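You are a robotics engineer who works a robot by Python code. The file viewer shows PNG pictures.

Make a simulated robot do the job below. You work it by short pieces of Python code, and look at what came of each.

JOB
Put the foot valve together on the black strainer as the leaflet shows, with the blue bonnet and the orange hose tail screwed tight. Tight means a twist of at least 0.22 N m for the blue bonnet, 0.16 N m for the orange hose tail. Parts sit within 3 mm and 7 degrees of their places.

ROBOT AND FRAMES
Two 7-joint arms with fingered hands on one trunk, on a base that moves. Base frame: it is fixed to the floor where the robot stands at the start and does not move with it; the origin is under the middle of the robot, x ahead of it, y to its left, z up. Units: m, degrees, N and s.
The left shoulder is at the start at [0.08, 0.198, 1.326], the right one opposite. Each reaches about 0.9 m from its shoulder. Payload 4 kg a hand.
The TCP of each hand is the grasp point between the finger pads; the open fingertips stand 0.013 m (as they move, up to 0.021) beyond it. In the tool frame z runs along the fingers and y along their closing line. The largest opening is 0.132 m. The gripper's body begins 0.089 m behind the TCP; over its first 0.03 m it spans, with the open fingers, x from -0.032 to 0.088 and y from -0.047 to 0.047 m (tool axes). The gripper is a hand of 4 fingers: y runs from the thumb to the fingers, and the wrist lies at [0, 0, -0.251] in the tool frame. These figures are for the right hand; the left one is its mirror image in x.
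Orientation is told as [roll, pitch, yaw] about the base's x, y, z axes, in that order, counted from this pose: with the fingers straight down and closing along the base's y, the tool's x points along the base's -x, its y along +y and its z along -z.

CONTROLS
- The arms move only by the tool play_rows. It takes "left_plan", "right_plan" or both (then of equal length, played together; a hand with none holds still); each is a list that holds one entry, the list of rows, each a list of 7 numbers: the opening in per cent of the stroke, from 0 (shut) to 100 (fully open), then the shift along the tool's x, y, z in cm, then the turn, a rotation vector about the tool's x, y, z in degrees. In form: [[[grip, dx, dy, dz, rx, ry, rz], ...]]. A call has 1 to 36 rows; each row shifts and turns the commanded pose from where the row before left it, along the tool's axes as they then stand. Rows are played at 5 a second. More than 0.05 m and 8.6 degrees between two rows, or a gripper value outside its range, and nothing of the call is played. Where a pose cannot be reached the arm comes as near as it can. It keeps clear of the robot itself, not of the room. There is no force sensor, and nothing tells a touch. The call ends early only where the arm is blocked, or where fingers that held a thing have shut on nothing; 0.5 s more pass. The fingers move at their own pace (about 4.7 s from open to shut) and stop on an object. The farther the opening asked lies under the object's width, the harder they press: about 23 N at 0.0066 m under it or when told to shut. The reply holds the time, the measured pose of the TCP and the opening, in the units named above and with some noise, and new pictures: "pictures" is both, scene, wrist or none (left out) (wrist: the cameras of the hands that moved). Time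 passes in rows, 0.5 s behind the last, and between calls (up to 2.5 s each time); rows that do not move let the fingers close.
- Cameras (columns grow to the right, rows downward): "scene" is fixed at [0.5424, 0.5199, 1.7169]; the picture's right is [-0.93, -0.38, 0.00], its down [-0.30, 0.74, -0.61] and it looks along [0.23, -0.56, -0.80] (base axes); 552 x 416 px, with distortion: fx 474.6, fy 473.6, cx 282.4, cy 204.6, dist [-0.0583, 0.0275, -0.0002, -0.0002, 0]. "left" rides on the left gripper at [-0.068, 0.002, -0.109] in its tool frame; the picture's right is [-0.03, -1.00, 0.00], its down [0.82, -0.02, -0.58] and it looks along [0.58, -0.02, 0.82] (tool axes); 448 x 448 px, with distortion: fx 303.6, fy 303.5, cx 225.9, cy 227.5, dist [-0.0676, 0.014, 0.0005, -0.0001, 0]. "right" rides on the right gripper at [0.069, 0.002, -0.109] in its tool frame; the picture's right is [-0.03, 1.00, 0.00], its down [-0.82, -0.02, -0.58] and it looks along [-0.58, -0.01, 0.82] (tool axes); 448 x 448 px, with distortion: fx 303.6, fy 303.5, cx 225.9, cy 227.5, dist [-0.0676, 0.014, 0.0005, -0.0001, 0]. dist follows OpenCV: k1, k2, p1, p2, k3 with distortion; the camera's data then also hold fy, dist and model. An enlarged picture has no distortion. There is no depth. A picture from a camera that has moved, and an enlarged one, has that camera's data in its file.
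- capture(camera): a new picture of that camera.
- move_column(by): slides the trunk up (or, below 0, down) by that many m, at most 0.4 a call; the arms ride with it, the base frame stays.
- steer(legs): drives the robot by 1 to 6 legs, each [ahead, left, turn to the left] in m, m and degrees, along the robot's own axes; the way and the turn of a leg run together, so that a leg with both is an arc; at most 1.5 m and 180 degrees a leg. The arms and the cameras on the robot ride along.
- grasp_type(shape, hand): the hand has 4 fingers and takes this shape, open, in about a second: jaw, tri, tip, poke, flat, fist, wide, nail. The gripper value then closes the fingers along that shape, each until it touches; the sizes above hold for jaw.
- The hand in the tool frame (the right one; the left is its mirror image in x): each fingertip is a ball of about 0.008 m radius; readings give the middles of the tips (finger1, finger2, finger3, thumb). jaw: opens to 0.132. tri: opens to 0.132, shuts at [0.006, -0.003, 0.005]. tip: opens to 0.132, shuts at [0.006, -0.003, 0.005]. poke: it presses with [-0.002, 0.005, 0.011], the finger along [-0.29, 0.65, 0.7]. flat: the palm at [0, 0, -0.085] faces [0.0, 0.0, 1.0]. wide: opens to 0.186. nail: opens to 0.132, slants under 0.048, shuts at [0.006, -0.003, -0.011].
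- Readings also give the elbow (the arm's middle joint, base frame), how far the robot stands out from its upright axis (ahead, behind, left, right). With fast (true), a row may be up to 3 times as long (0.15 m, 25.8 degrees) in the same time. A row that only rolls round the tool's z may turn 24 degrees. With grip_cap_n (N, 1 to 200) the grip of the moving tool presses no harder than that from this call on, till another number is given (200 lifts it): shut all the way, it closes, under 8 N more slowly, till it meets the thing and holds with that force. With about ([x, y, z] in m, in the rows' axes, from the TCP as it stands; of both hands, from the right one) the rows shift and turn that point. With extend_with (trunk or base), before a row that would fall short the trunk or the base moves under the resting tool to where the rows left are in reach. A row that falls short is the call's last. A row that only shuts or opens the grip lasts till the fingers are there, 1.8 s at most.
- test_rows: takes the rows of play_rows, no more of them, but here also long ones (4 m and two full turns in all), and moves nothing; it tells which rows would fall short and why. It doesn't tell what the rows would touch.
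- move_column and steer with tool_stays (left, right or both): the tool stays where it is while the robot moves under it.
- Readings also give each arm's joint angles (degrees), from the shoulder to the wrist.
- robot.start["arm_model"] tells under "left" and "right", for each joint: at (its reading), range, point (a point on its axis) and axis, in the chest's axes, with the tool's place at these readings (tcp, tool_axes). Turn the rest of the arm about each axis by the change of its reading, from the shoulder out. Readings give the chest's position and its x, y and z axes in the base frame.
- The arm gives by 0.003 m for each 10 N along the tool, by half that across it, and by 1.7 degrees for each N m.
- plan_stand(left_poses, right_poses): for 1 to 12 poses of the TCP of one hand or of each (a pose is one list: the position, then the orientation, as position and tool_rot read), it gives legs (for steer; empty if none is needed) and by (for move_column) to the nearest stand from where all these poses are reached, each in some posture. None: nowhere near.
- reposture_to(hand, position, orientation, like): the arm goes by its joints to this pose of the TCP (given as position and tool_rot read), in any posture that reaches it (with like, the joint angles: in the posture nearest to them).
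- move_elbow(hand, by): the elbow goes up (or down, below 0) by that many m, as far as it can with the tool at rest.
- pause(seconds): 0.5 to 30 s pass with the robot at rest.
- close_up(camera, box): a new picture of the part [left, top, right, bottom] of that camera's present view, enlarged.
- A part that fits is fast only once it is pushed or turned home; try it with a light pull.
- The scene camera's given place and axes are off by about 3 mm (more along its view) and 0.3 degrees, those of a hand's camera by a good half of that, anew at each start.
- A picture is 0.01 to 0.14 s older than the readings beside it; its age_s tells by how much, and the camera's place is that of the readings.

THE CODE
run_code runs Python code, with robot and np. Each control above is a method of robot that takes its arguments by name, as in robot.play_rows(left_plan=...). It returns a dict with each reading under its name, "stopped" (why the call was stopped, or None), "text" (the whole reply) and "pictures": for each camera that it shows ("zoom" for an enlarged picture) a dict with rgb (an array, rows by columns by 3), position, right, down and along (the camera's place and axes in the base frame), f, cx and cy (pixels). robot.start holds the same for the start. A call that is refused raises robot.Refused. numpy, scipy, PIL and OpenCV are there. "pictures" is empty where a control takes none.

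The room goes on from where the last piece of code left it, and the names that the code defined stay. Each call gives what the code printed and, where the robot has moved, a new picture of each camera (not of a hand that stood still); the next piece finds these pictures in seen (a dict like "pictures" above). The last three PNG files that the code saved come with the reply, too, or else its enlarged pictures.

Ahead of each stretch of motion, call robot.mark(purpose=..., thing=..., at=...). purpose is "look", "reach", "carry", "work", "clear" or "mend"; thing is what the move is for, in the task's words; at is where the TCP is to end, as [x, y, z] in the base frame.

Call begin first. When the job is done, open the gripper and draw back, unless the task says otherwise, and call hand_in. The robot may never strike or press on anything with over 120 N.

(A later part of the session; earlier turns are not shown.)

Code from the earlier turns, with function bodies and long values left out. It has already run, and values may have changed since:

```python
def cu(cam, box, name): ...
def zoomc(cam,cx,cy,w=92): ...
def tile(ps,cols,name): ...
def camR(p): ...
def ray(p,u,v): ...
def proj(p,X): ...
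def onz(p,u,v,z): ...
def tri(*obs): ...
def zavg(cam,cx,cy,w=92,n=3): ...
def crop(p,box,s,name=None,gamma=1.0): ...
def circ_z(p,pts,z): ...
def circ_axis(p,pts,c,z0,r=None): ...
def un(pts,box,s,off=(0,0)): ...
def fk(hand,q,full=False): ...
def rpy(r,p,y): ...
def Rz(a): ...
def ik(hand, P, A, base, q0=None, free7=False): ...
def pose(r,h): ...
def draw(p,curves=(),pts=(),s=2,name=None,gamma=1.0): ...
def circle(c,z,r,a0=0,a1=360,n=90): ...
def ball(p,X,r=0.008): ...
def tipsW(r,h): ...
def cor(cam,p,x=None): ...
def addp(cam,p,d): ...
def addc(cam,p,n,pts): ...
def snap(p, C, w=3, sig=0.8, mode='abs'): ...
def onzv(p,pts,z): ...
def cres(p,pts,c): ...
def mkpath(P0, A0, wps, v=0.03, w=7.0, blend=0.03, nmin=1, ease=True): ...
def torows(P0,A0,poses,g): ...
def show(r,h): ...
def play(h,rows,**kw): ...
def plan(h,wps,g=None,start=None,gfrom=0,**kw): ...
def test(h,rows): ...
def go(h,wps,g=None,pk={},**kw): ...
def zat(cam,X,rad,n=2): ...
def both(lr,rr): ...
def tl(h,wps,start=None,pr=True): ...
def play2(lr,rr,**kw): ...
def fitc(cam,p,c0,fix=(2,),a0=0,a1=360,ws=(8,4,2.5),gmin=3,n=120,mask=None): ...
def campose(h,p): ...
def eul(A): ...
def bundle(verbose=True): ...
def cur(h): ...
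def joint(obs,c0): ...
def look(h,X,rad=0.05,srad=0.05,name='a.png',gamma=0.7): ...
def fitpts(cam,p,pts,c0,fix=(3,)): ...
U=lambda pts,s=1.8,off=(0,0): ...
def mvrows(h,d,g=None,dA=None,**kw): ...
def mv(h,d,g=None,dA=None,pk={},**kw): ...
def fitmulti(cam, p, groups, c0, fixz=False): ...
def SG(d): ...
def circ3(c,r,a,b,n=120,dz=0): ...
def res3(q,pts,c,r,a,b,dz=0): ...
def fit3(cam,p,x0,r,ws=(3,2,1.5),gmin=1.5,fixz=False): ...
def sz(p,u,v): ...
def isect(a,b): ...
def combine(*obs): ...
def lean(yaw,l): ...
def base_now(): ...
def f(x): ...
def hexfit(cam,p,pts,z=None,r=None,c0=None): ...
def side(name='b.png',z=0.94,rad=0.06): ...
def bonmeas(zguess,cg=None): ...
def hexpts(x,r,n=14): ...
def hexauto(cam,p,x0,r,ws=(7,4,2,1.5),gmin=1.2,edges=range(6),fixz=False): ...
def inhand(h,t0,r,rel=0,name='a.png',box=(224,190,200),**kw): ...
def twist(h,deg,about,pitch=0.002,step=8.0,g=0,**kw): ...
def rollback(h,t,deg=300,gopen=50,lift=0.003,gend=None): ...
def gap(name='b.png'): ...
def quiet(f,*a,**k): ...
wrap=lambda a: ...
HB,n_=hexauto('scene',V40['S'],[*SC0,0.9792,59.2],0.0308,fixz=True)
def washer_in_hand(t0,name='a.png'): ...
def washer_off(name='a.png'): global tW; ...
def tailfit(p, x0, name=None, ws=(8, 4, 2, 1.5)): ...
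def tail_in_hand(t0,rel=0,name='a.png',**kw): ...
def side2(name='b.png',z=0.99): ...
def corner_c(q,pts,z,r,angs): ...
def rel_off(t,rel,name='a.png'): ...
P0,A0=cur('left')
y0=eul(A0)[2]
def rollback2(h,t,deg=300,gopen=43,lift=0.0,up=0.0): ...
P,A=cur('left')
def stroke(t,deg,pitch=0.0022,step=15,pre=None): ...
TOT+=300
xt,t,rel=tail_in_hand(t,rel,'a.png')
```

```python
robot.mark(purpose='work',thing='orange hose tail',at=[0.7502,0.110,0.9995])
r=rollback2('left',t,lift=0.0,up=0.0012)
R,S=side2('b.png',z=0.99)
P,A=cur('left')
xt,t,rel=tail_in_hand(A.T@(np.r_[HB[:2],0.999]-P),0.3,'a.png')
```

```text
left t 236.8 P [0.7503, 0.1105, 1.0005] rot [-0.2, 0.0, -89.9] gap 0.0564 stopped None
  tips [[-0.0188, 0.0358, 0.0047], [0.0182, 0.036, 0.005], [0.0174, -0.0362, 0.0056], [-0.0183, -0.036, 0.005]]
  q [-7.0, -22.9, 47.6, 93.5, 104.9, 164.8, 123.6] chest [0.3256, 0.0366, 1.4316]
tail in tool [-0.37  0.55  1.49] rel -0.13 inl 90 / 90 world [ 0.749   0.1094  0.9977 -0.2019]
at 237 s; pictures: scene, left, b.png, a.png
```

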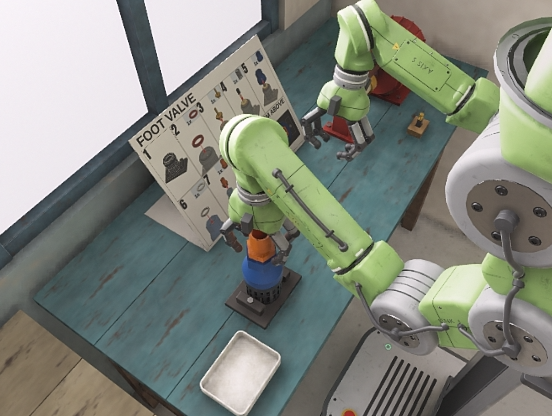

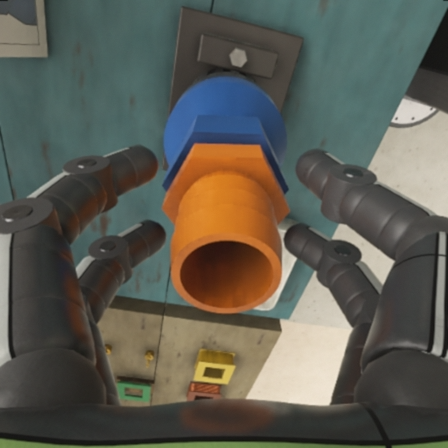

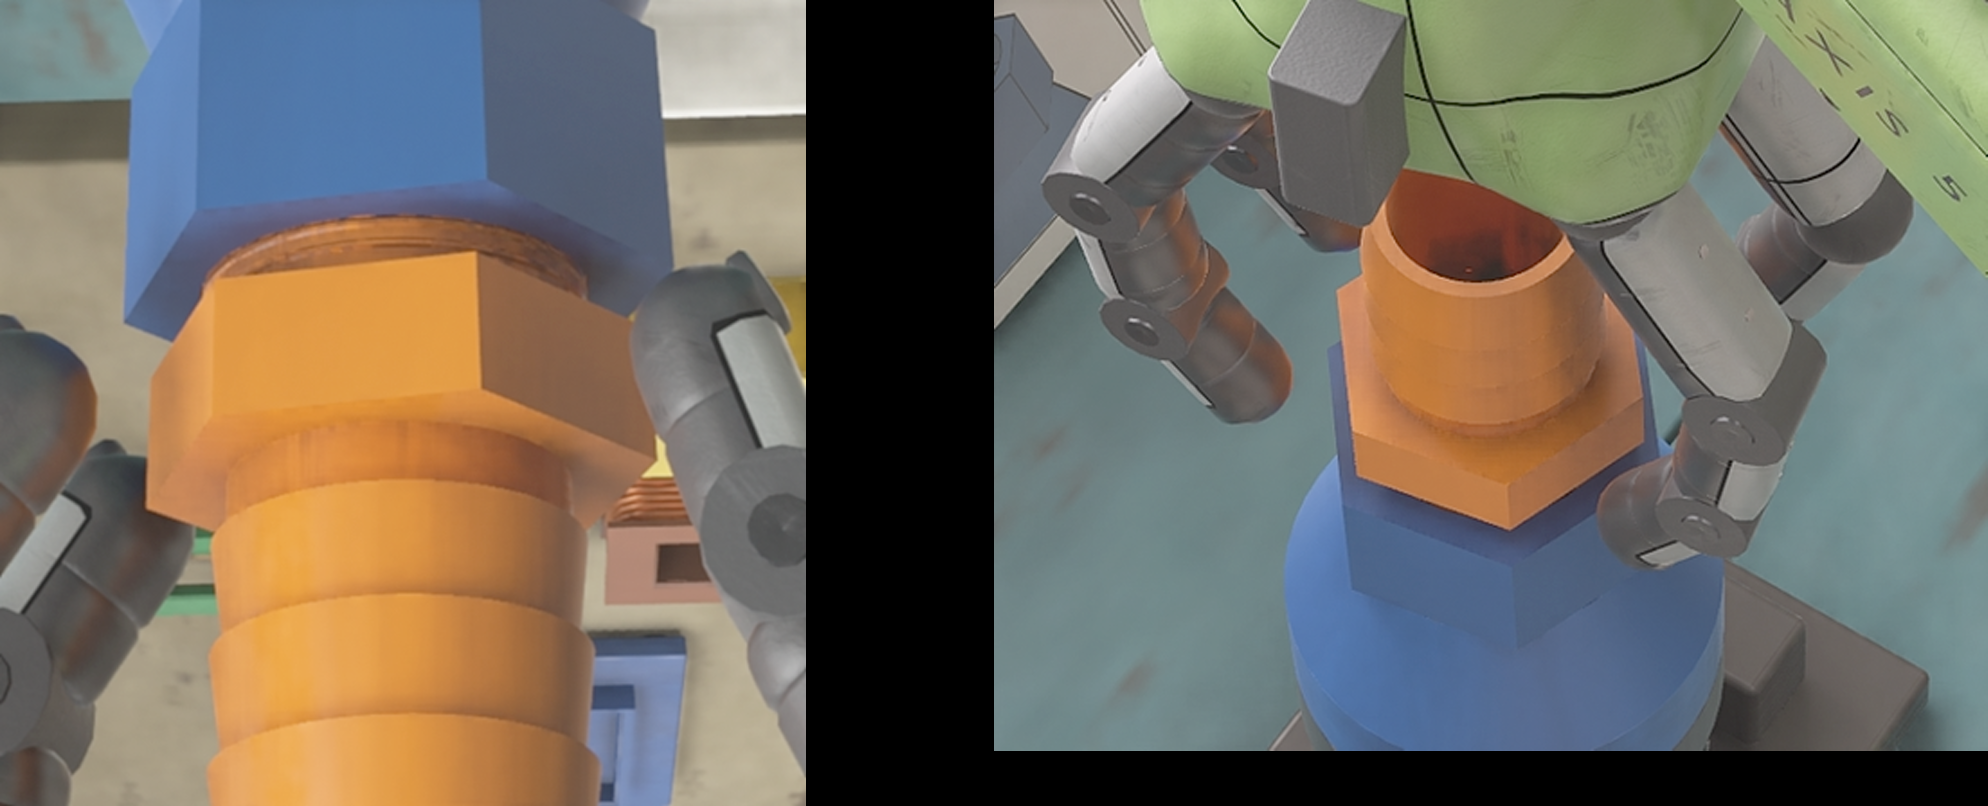

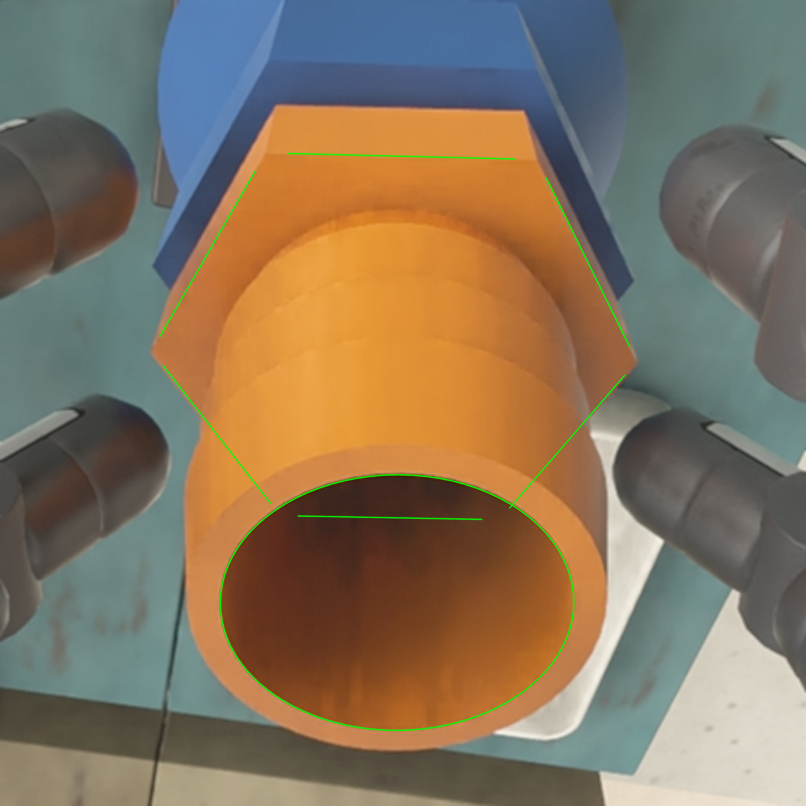

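```python
robot.mark(purpose='work',thing='orange hose tail',at=[0.7502,0.110,0.998])
r=stroke([0,0],240,pre=[[38,float(t[0])*100,float(t[1])*100,0.06,0,0,0]]);TOT+=240
R,S=side2('b.png',z=0.99)
xt,t,rel=tail_in_hand([0,0,0.0005],rel,'a.png')
```

```text
left t 241.9 P [0.7498, 0.1108, 0.9973] rot [-0.2, 0.4, 29.6] gap 0.0316 stopped None
  tips [[-0.018, 0.0223, 0.0047], [0.0185, 0.0233, 0.005], [0.018, -0.0229, 0.0049], [-0.019, -0.0224, 0.0052]]
  q [-6.7, -46.8, 90.0, 59.6, 133.9, 129.2, -88.5] chest [0.3255, 0.0367, 1.4291]
dz -2.73 lag -0.38
tail in tool [ 0.35 -0.11 -0.29] rel 0.24 inl 86 / 87 world [  0.7497   0.1104   0.9969 119.8286]
at 242 s; pictures: scene, left, b.png, a.png
```

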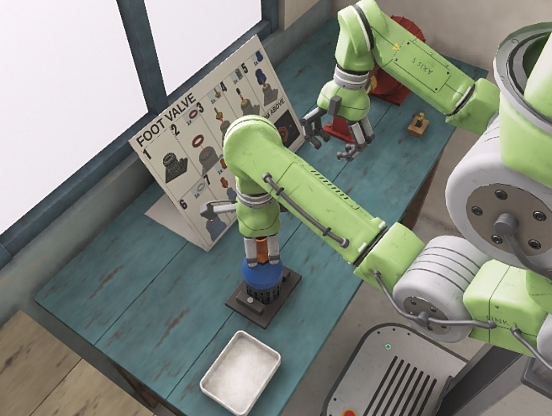

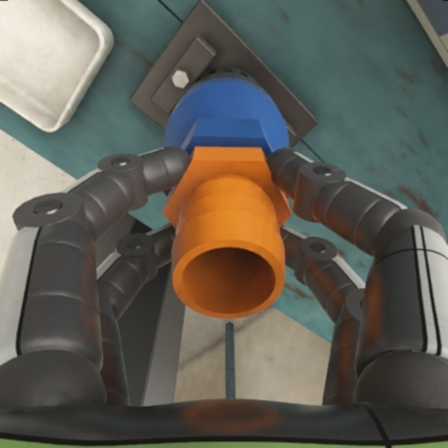

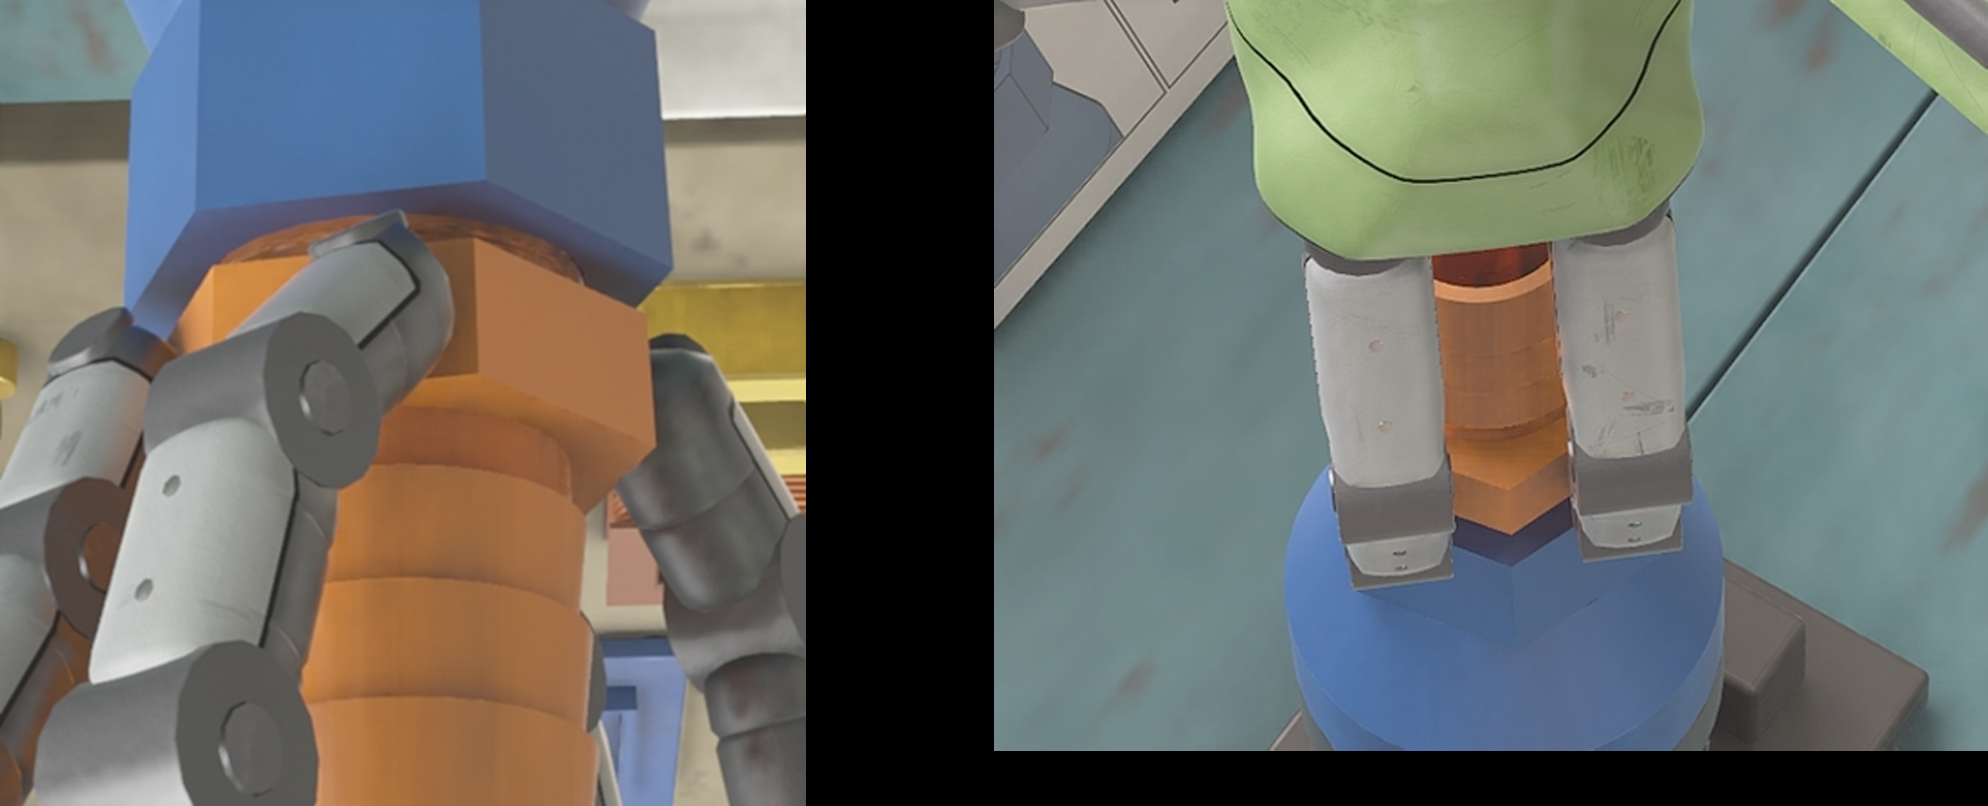

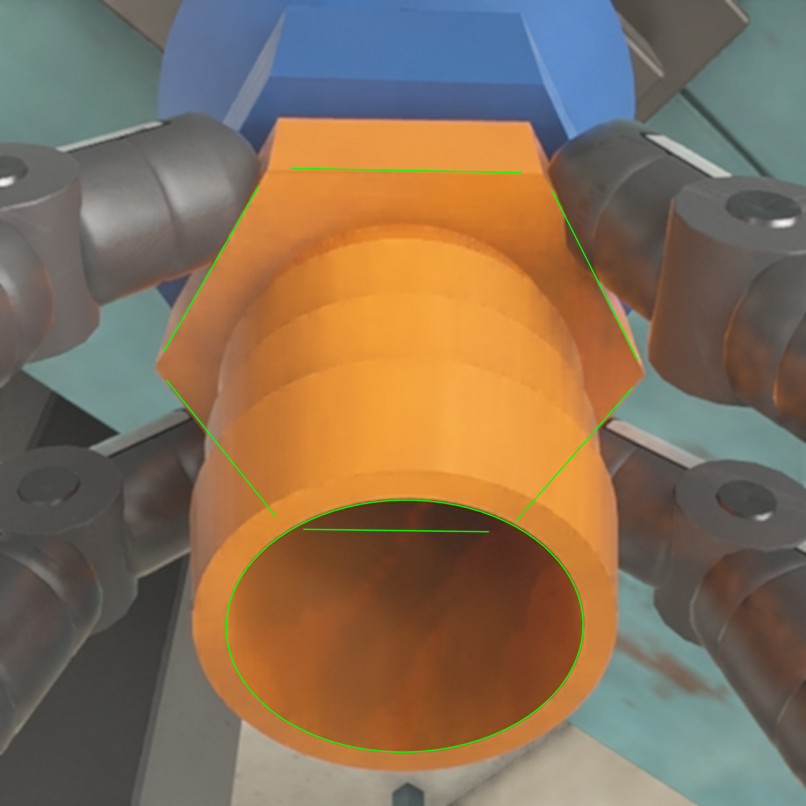

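```python
def turn(deg,t,pitch=0.0018,step=15):
    P0,A0=cur('left');y0=eul(A0)[2]
    r=twist('left',deg,t,pitch=pitch,step=step)
    P,A=cur('left');print('dz %.2f'%((P[2]-P0[2])*1000),'lag %.2f'%wrap(eul(A)[2]-(y0-deg)),'yaw %.2f'%eul(A)[2]);return r
r=turn(60,t);TOT+=60
R,S=side2('b.png',z=0.99)
xt,t,rel=tail_in_hand(t,rel,None)
```

```text
left t 243.0 P [0.7502, 0.1105, 0.9969] rot [-0.2, 0.1, -30.4] gap 0.0316 stopped None
  tips [[-0.018, 0.0223, 0.0047], [0.0185, 0.0233, 0.005], [0.0179, -0.0234, 0.0044], [-0.019, -0.0224, 0.0052]]
  q [-6.9, -49.6, 95.9, 54.0, 136.3, 125.0, -145.6] chest [0.326, 0.0366, 1.4291]
dz -0.26 lag 0.00 yaw -30.40
tail in tool [ 0.36 -0.13 -0.32] rel 0.34 inl 85 / 86 world [ 0.7503  0.1099  0.9967 59.9343]
at 243 s; pictures: scene, left, b.png
```

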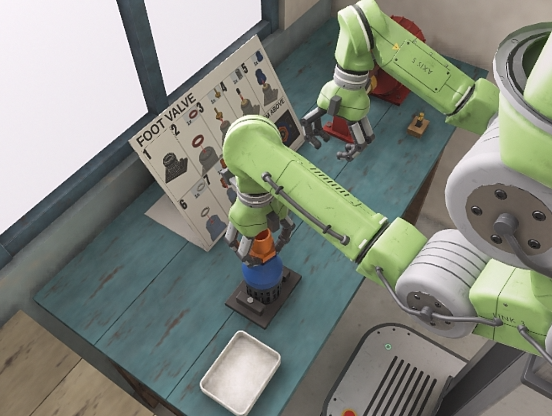

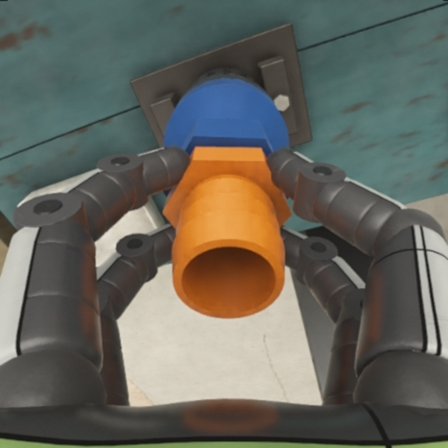

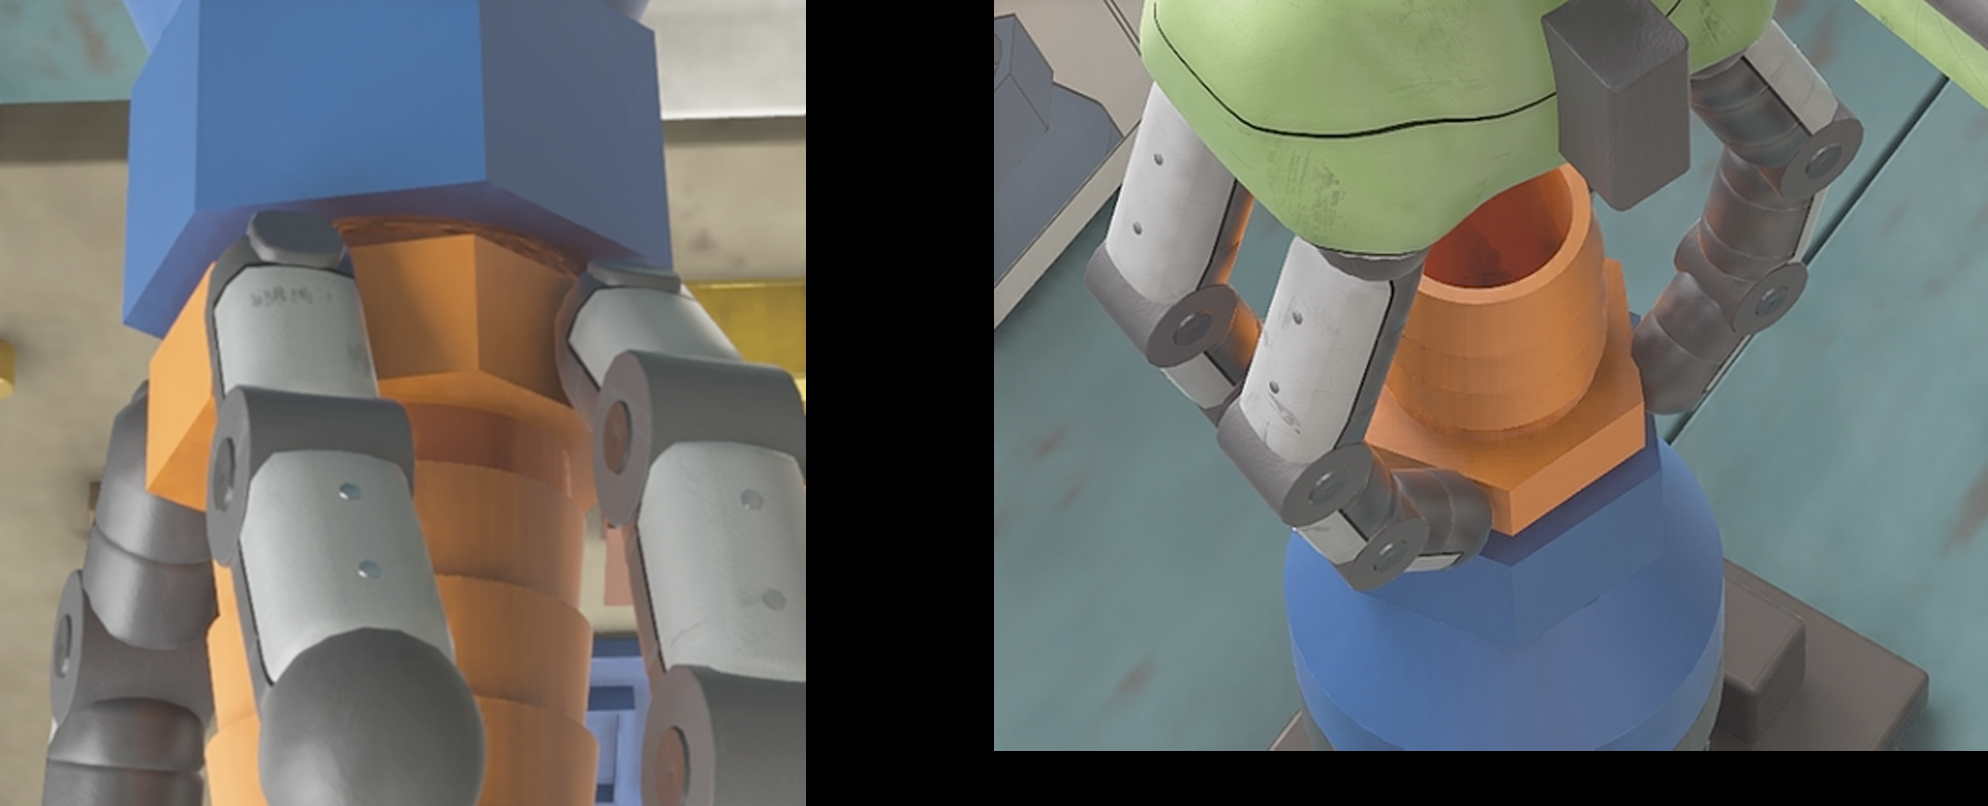

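```python
robot.mark(purpose='work',thing='orange hose tail',at=[0.7502,0.110,0.9985])
r=rollback2('left',t,lift=0.0,up=0.0005)
R,S=side2('b.png',z=0.99)
P,A=cur('left')
xt,t,rel=tail_in_hand(A.T@(np.r_[HB[:2],0.997]-P),0.3,'a.png')
```

```text
left t 247.7 P [0.7496, 0.1102, 0.9984] rot [-0.1, -0.1, -90.1] gap 0.0564 stopped None
  tips [[-0.018, 0.0361, 0.0058], [0.0181, 0.0366, 0.0054], [0.0181, -0.036, 0.0049], [-0.0195, -0.0368, 0.0043]]
  q [-7.0, -24.4, 49.9, 91.6, 109.3, 160.3, 127.8] chest [0.3263, 0.0362, 1.4321]
tail in tool [ 0.24 -0.19  1.23] rel -0.04 inl 88 / 89 world [ 0.7487  0.1096  0.9978 -0.1683]
at 248 s; pictures: scene, left, b.png, a.png
```

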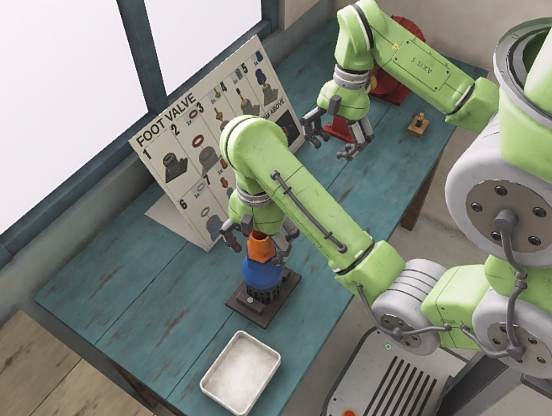

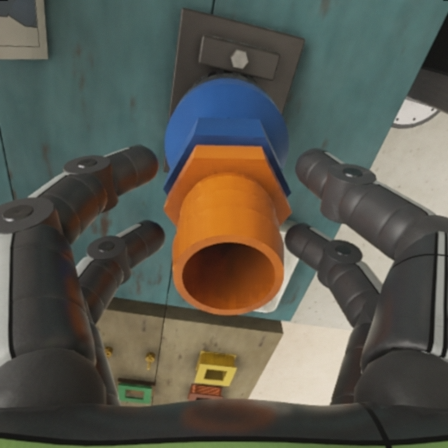

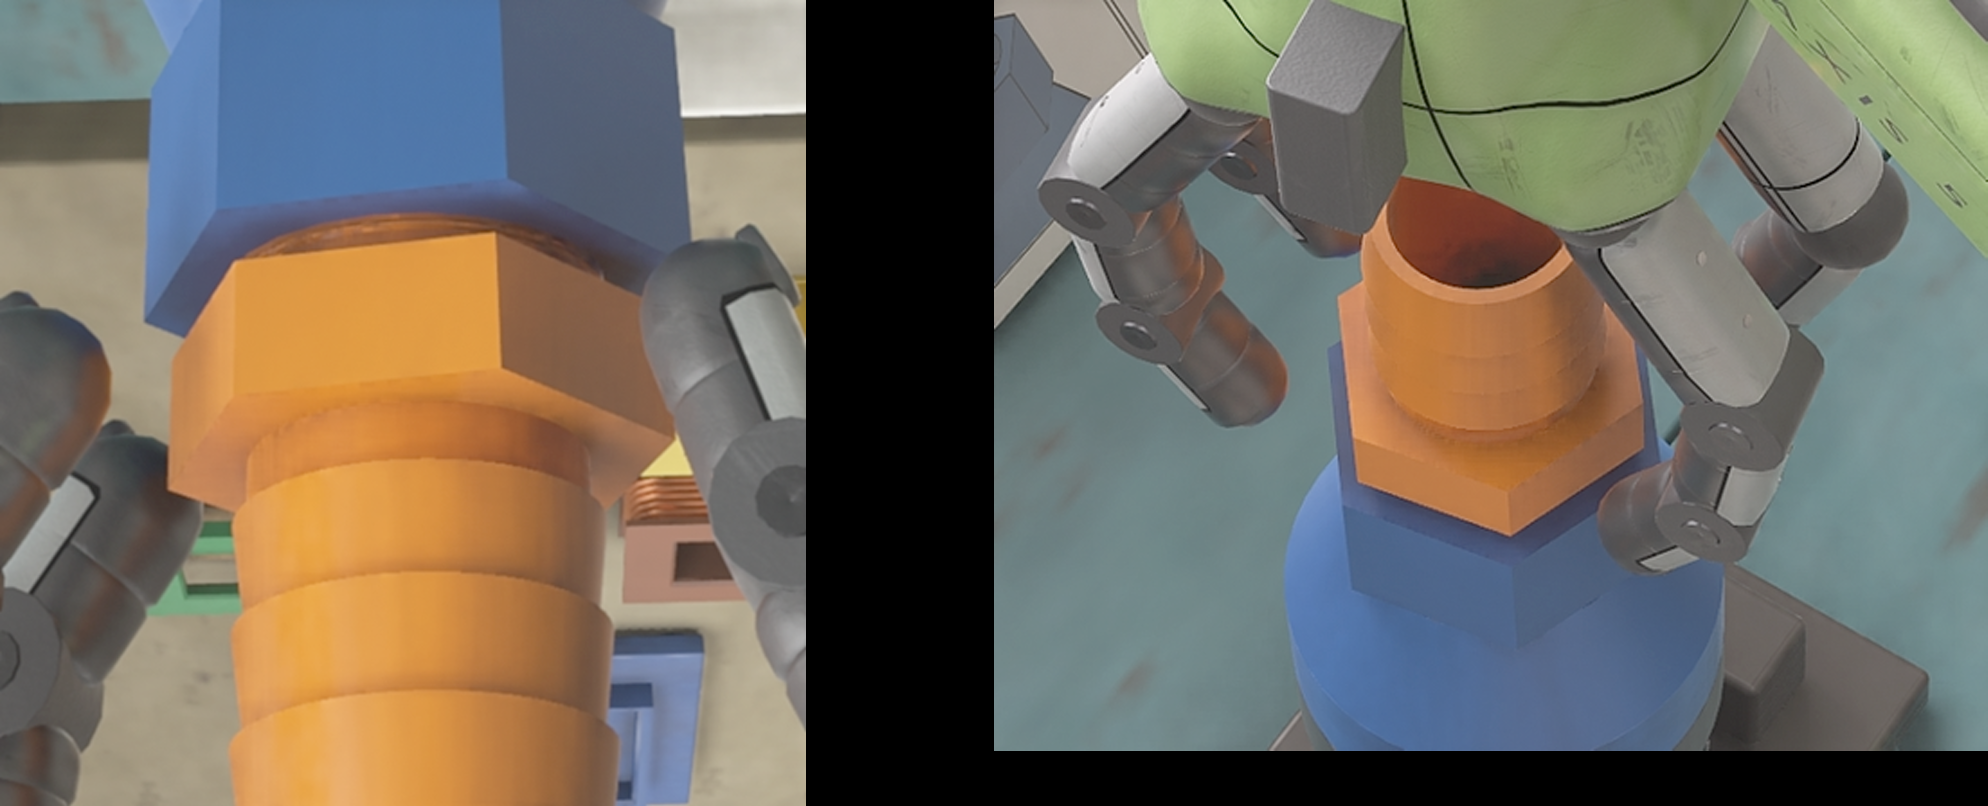

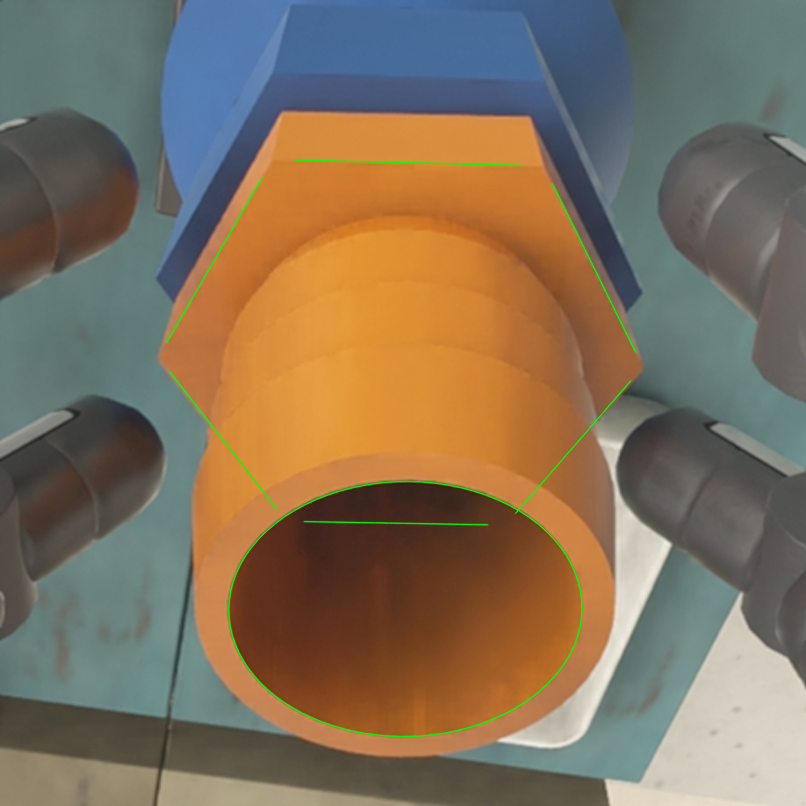

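```python
def yawavg(n=6):
    ys=[]
    for _ in range(n):
        p=robot.capture(camera='left')['pictures']['left'];ys.append(eul(campose('left',p)[1])[2])
    return np.degrees(np.angle(np.mean(np.exp(1j*np.radians(ys))))),np.std(ys)
Y0,sd=yawavg();print(Y0,sd);TOT0=TOT;TL=[]
def probe():
    global t,rel,xt
    y,sd=yawavg();lag=wrap(y-(Y0-(TOT-TOT0)))
    xt,t,rel=tail_in_hand(t,rel,'a.png')
    TL.append((TOT,round(lag,2),round(rel,2),round(t[2]*1000,2)));print(*TL,sep='\n')
robot.mark(purpose='work',thing='orange hose tail',at=[0.7502,0.110,0.996])
r=stroke(t,150,pitch=0.0018);TOT+=150
probe()
R,S=side2('b.png',z=0.99)
```

```text
-90.12979537482381 0.0
left t 251.6 P [0.7497, 0.1093, 0.9969] rot [0.3, -0.2, 119.7] gap 0.0314 stopped None
  tips [[-0.0184, 0.0226, 0.0055], [0.0186, 0.0232, 0.005], [0.0179, -0.0231, 0.0042], [-0.0189, -0.0217, 0.0054]]
  q [-7.0, -41.7, 80.1, 67.2, 130.2, 134.3, -1.6] chest [0.3264, 0.0378, 1.4352]
dz -2.11 lag -0.34
tail in tool [0.73 0.11 0.61] rel 0.79 inl 80 / 83 world [  0.749    0.1105   0.9961 210.2798]
(1050, np.float64(-0.38), np.float64(0.79), np.float64(0.61))
at 252 s; pictures: scene, left, a.png, b.png
```

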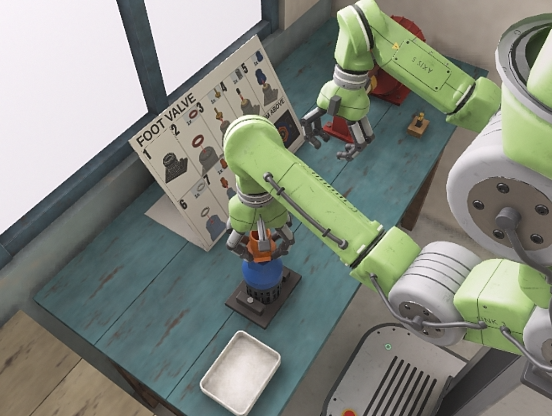

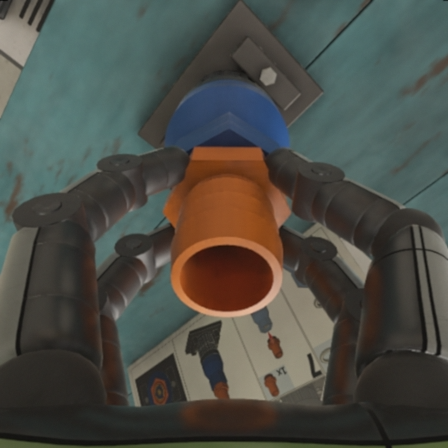

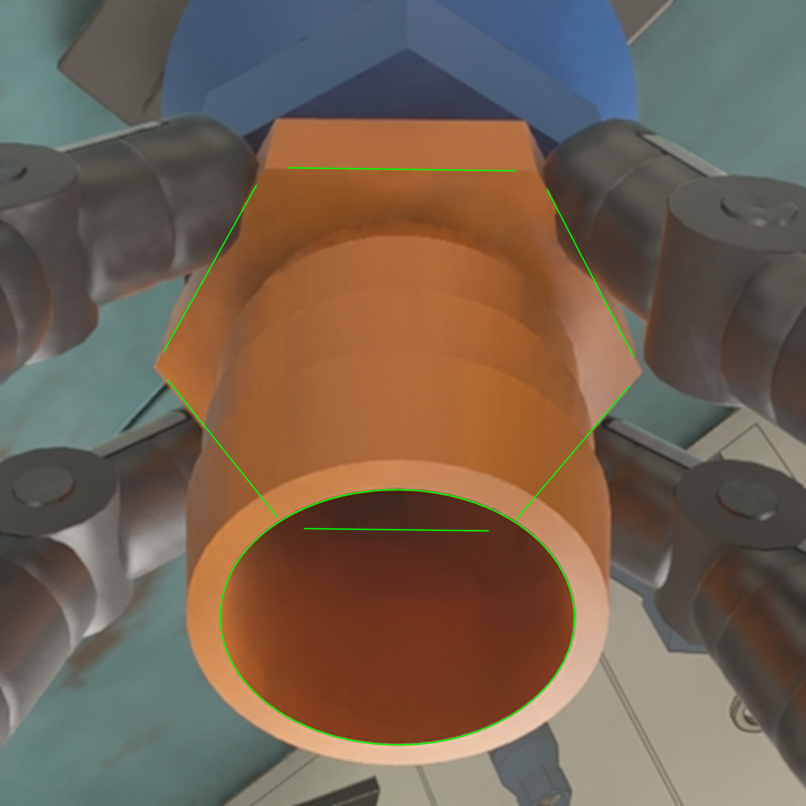

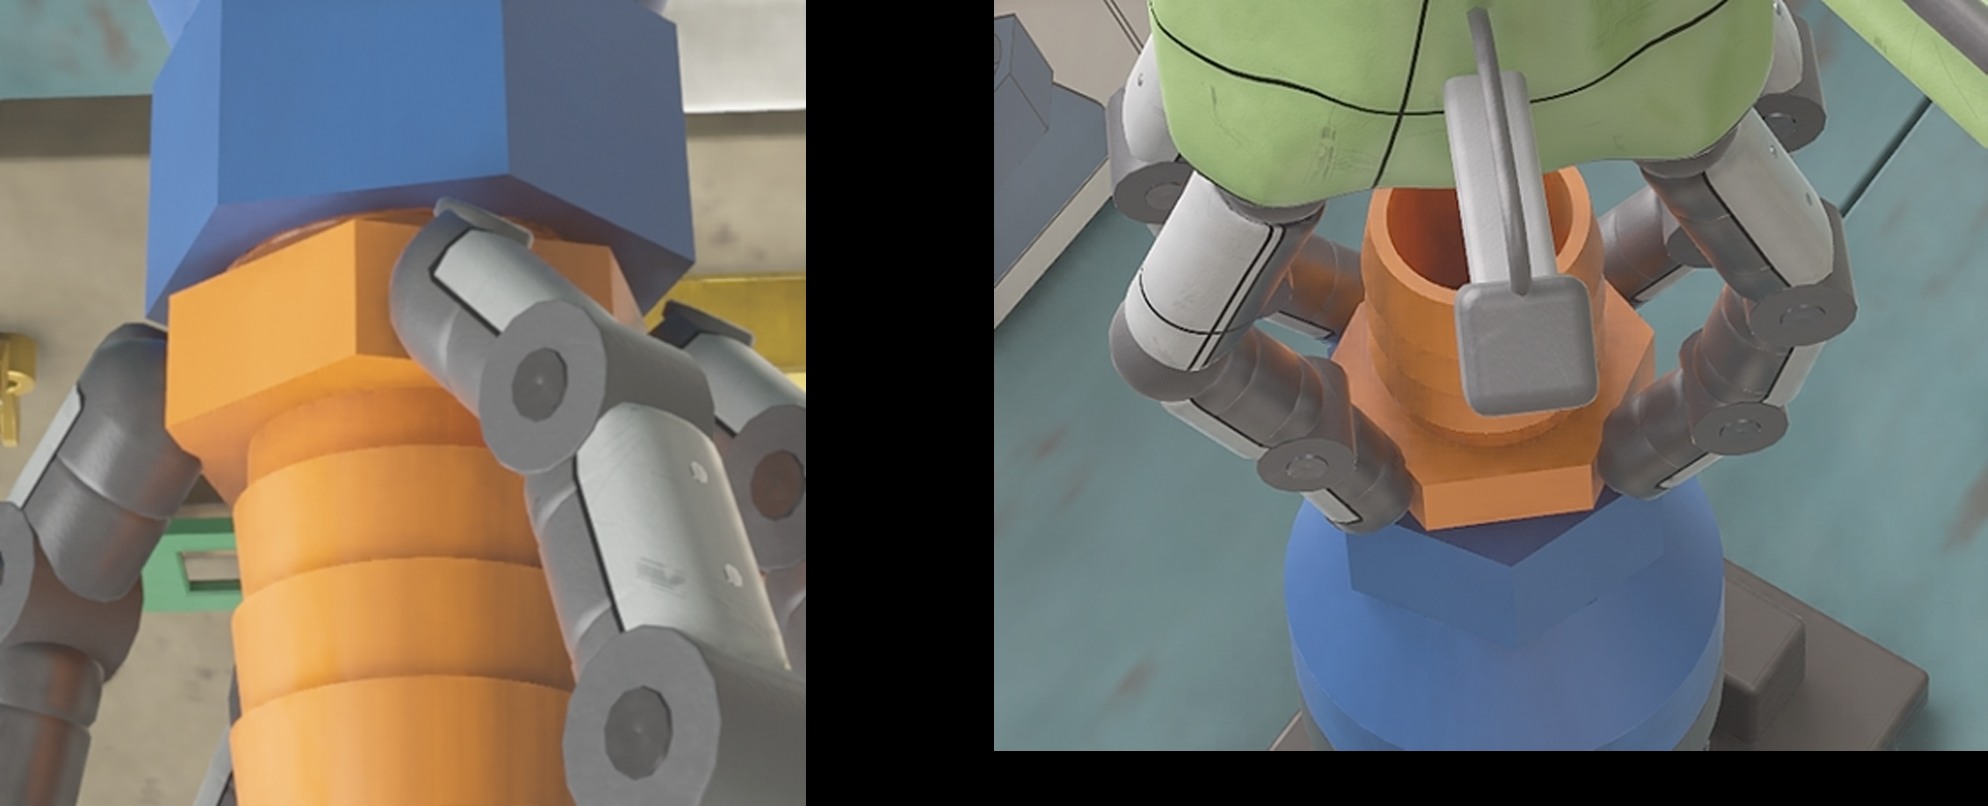

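```python
for k in range(5):
    r=quiet(turn,30,t);TOT+=30;quiet(probe);print(TL[-1],r['stopped'])
    if TL[-1][1]>-0.38+0.3 or TL[-1][2]>1.6 or r['stopped']: break
show(r,'left')
R,S=side2('b.png',z=0.99)
```

```text
(1080, np.float64(-0.15), np.float64(2.4), np.float64(0.73)) None
left t 252.5 P [0.7499, 0.1094, 0.9968] rot [0.0, -0.1, 89.6] gap 0.0315 stopped None
  tips [[-0.0184, 0.0226, 0.0055], [0.0186, 0.0232, 0.005], [0.0178, -0.0237, 0.0045], [-0.0189, -0.0217, 0.0054]]
  q [-7.2, -44.2, 84.1, 64.1, 132.3, 130.9, -29.1] chest [0.3264, 0.0376, 1.4352]
at 253 s; pictures: scene, left, a.png, b.png
```

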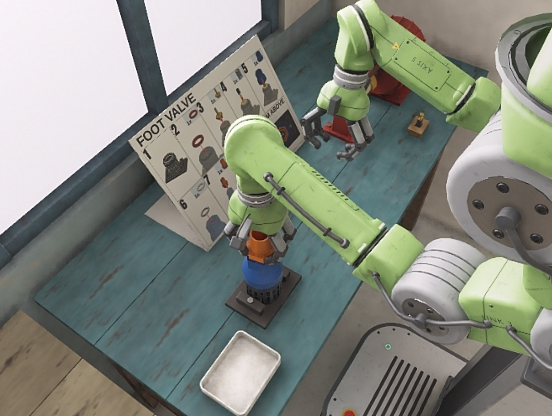

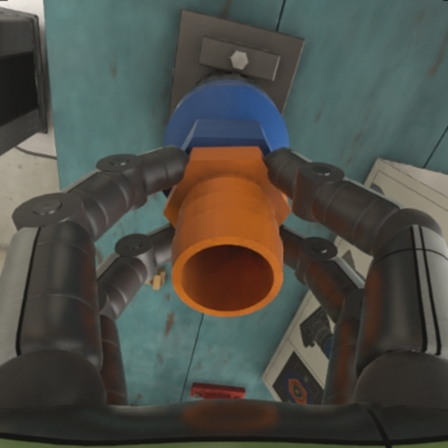

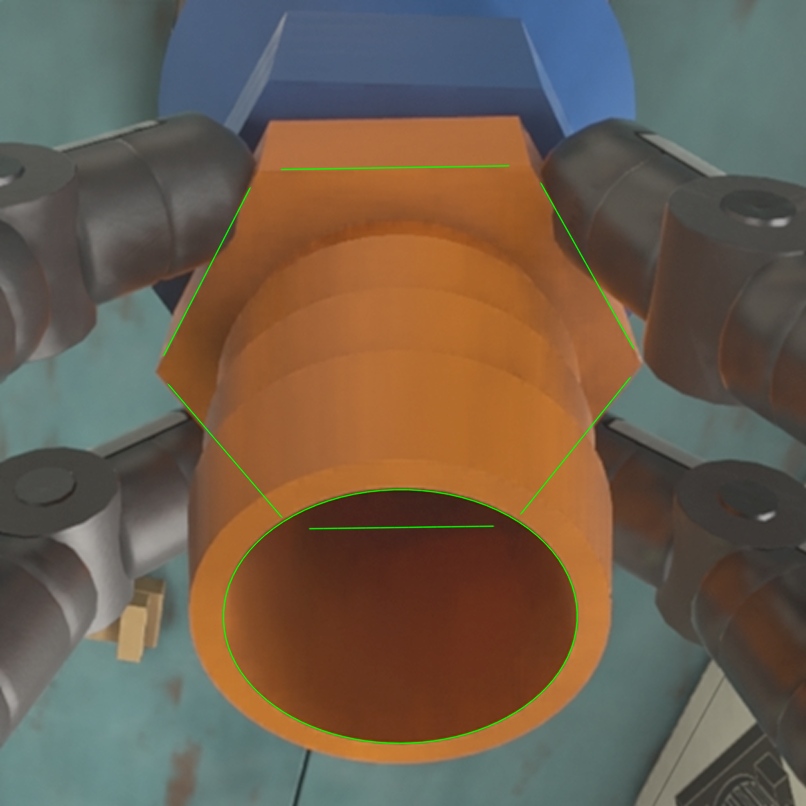

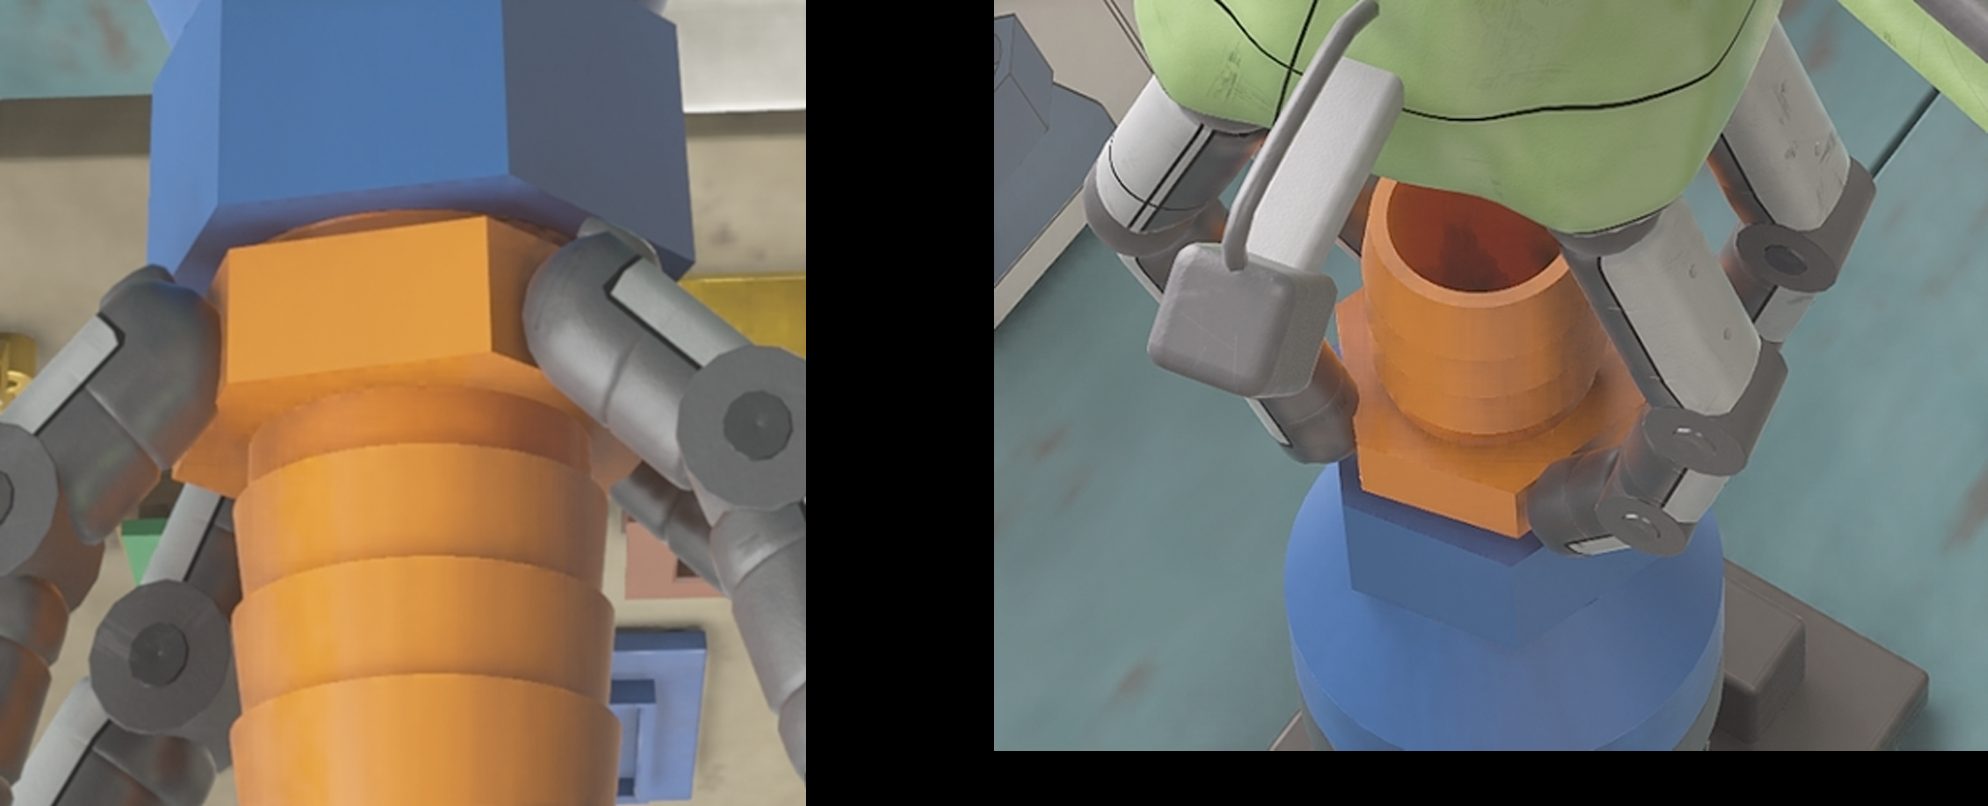

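```python
Sprev=S
r=quiet(turn,8,t,step=4);TOT+=8;quiet(probe);print(TL[-3:],r['stopped']);show(r,'left')
R,S=side2('b.png',z=0.99)
```

```text
[(1050, np.float64(-0.38), np.float64(0.79), np.float64(0.61)), (1080, np.float64(-0.15), np.float64(2.4), np.float64(0.73)), (1088, np.float64(0.41), np.float64(3.07), np.float64(0.52))] None
left t 253.4 P [0.7501, 0.1093, 0.9966] rot [0.2, -0.1, 82.4] gap 0.0315 stopped None
  tips [[-0.0184, 0.0226, 0.0055], [0.0171, 0.0232, 0.0038], [0.018, -0.0224, 0.0047], [-0.0189, -0.0217, 0.0054]]
  q [-7.0, -44.0, 84.3, 64.2, 131.6, 132.2, -37.4] chest [0.3262, 0.0371, 1.4317]
at 253 s; pictures: scene, left, a.png, b.png
```

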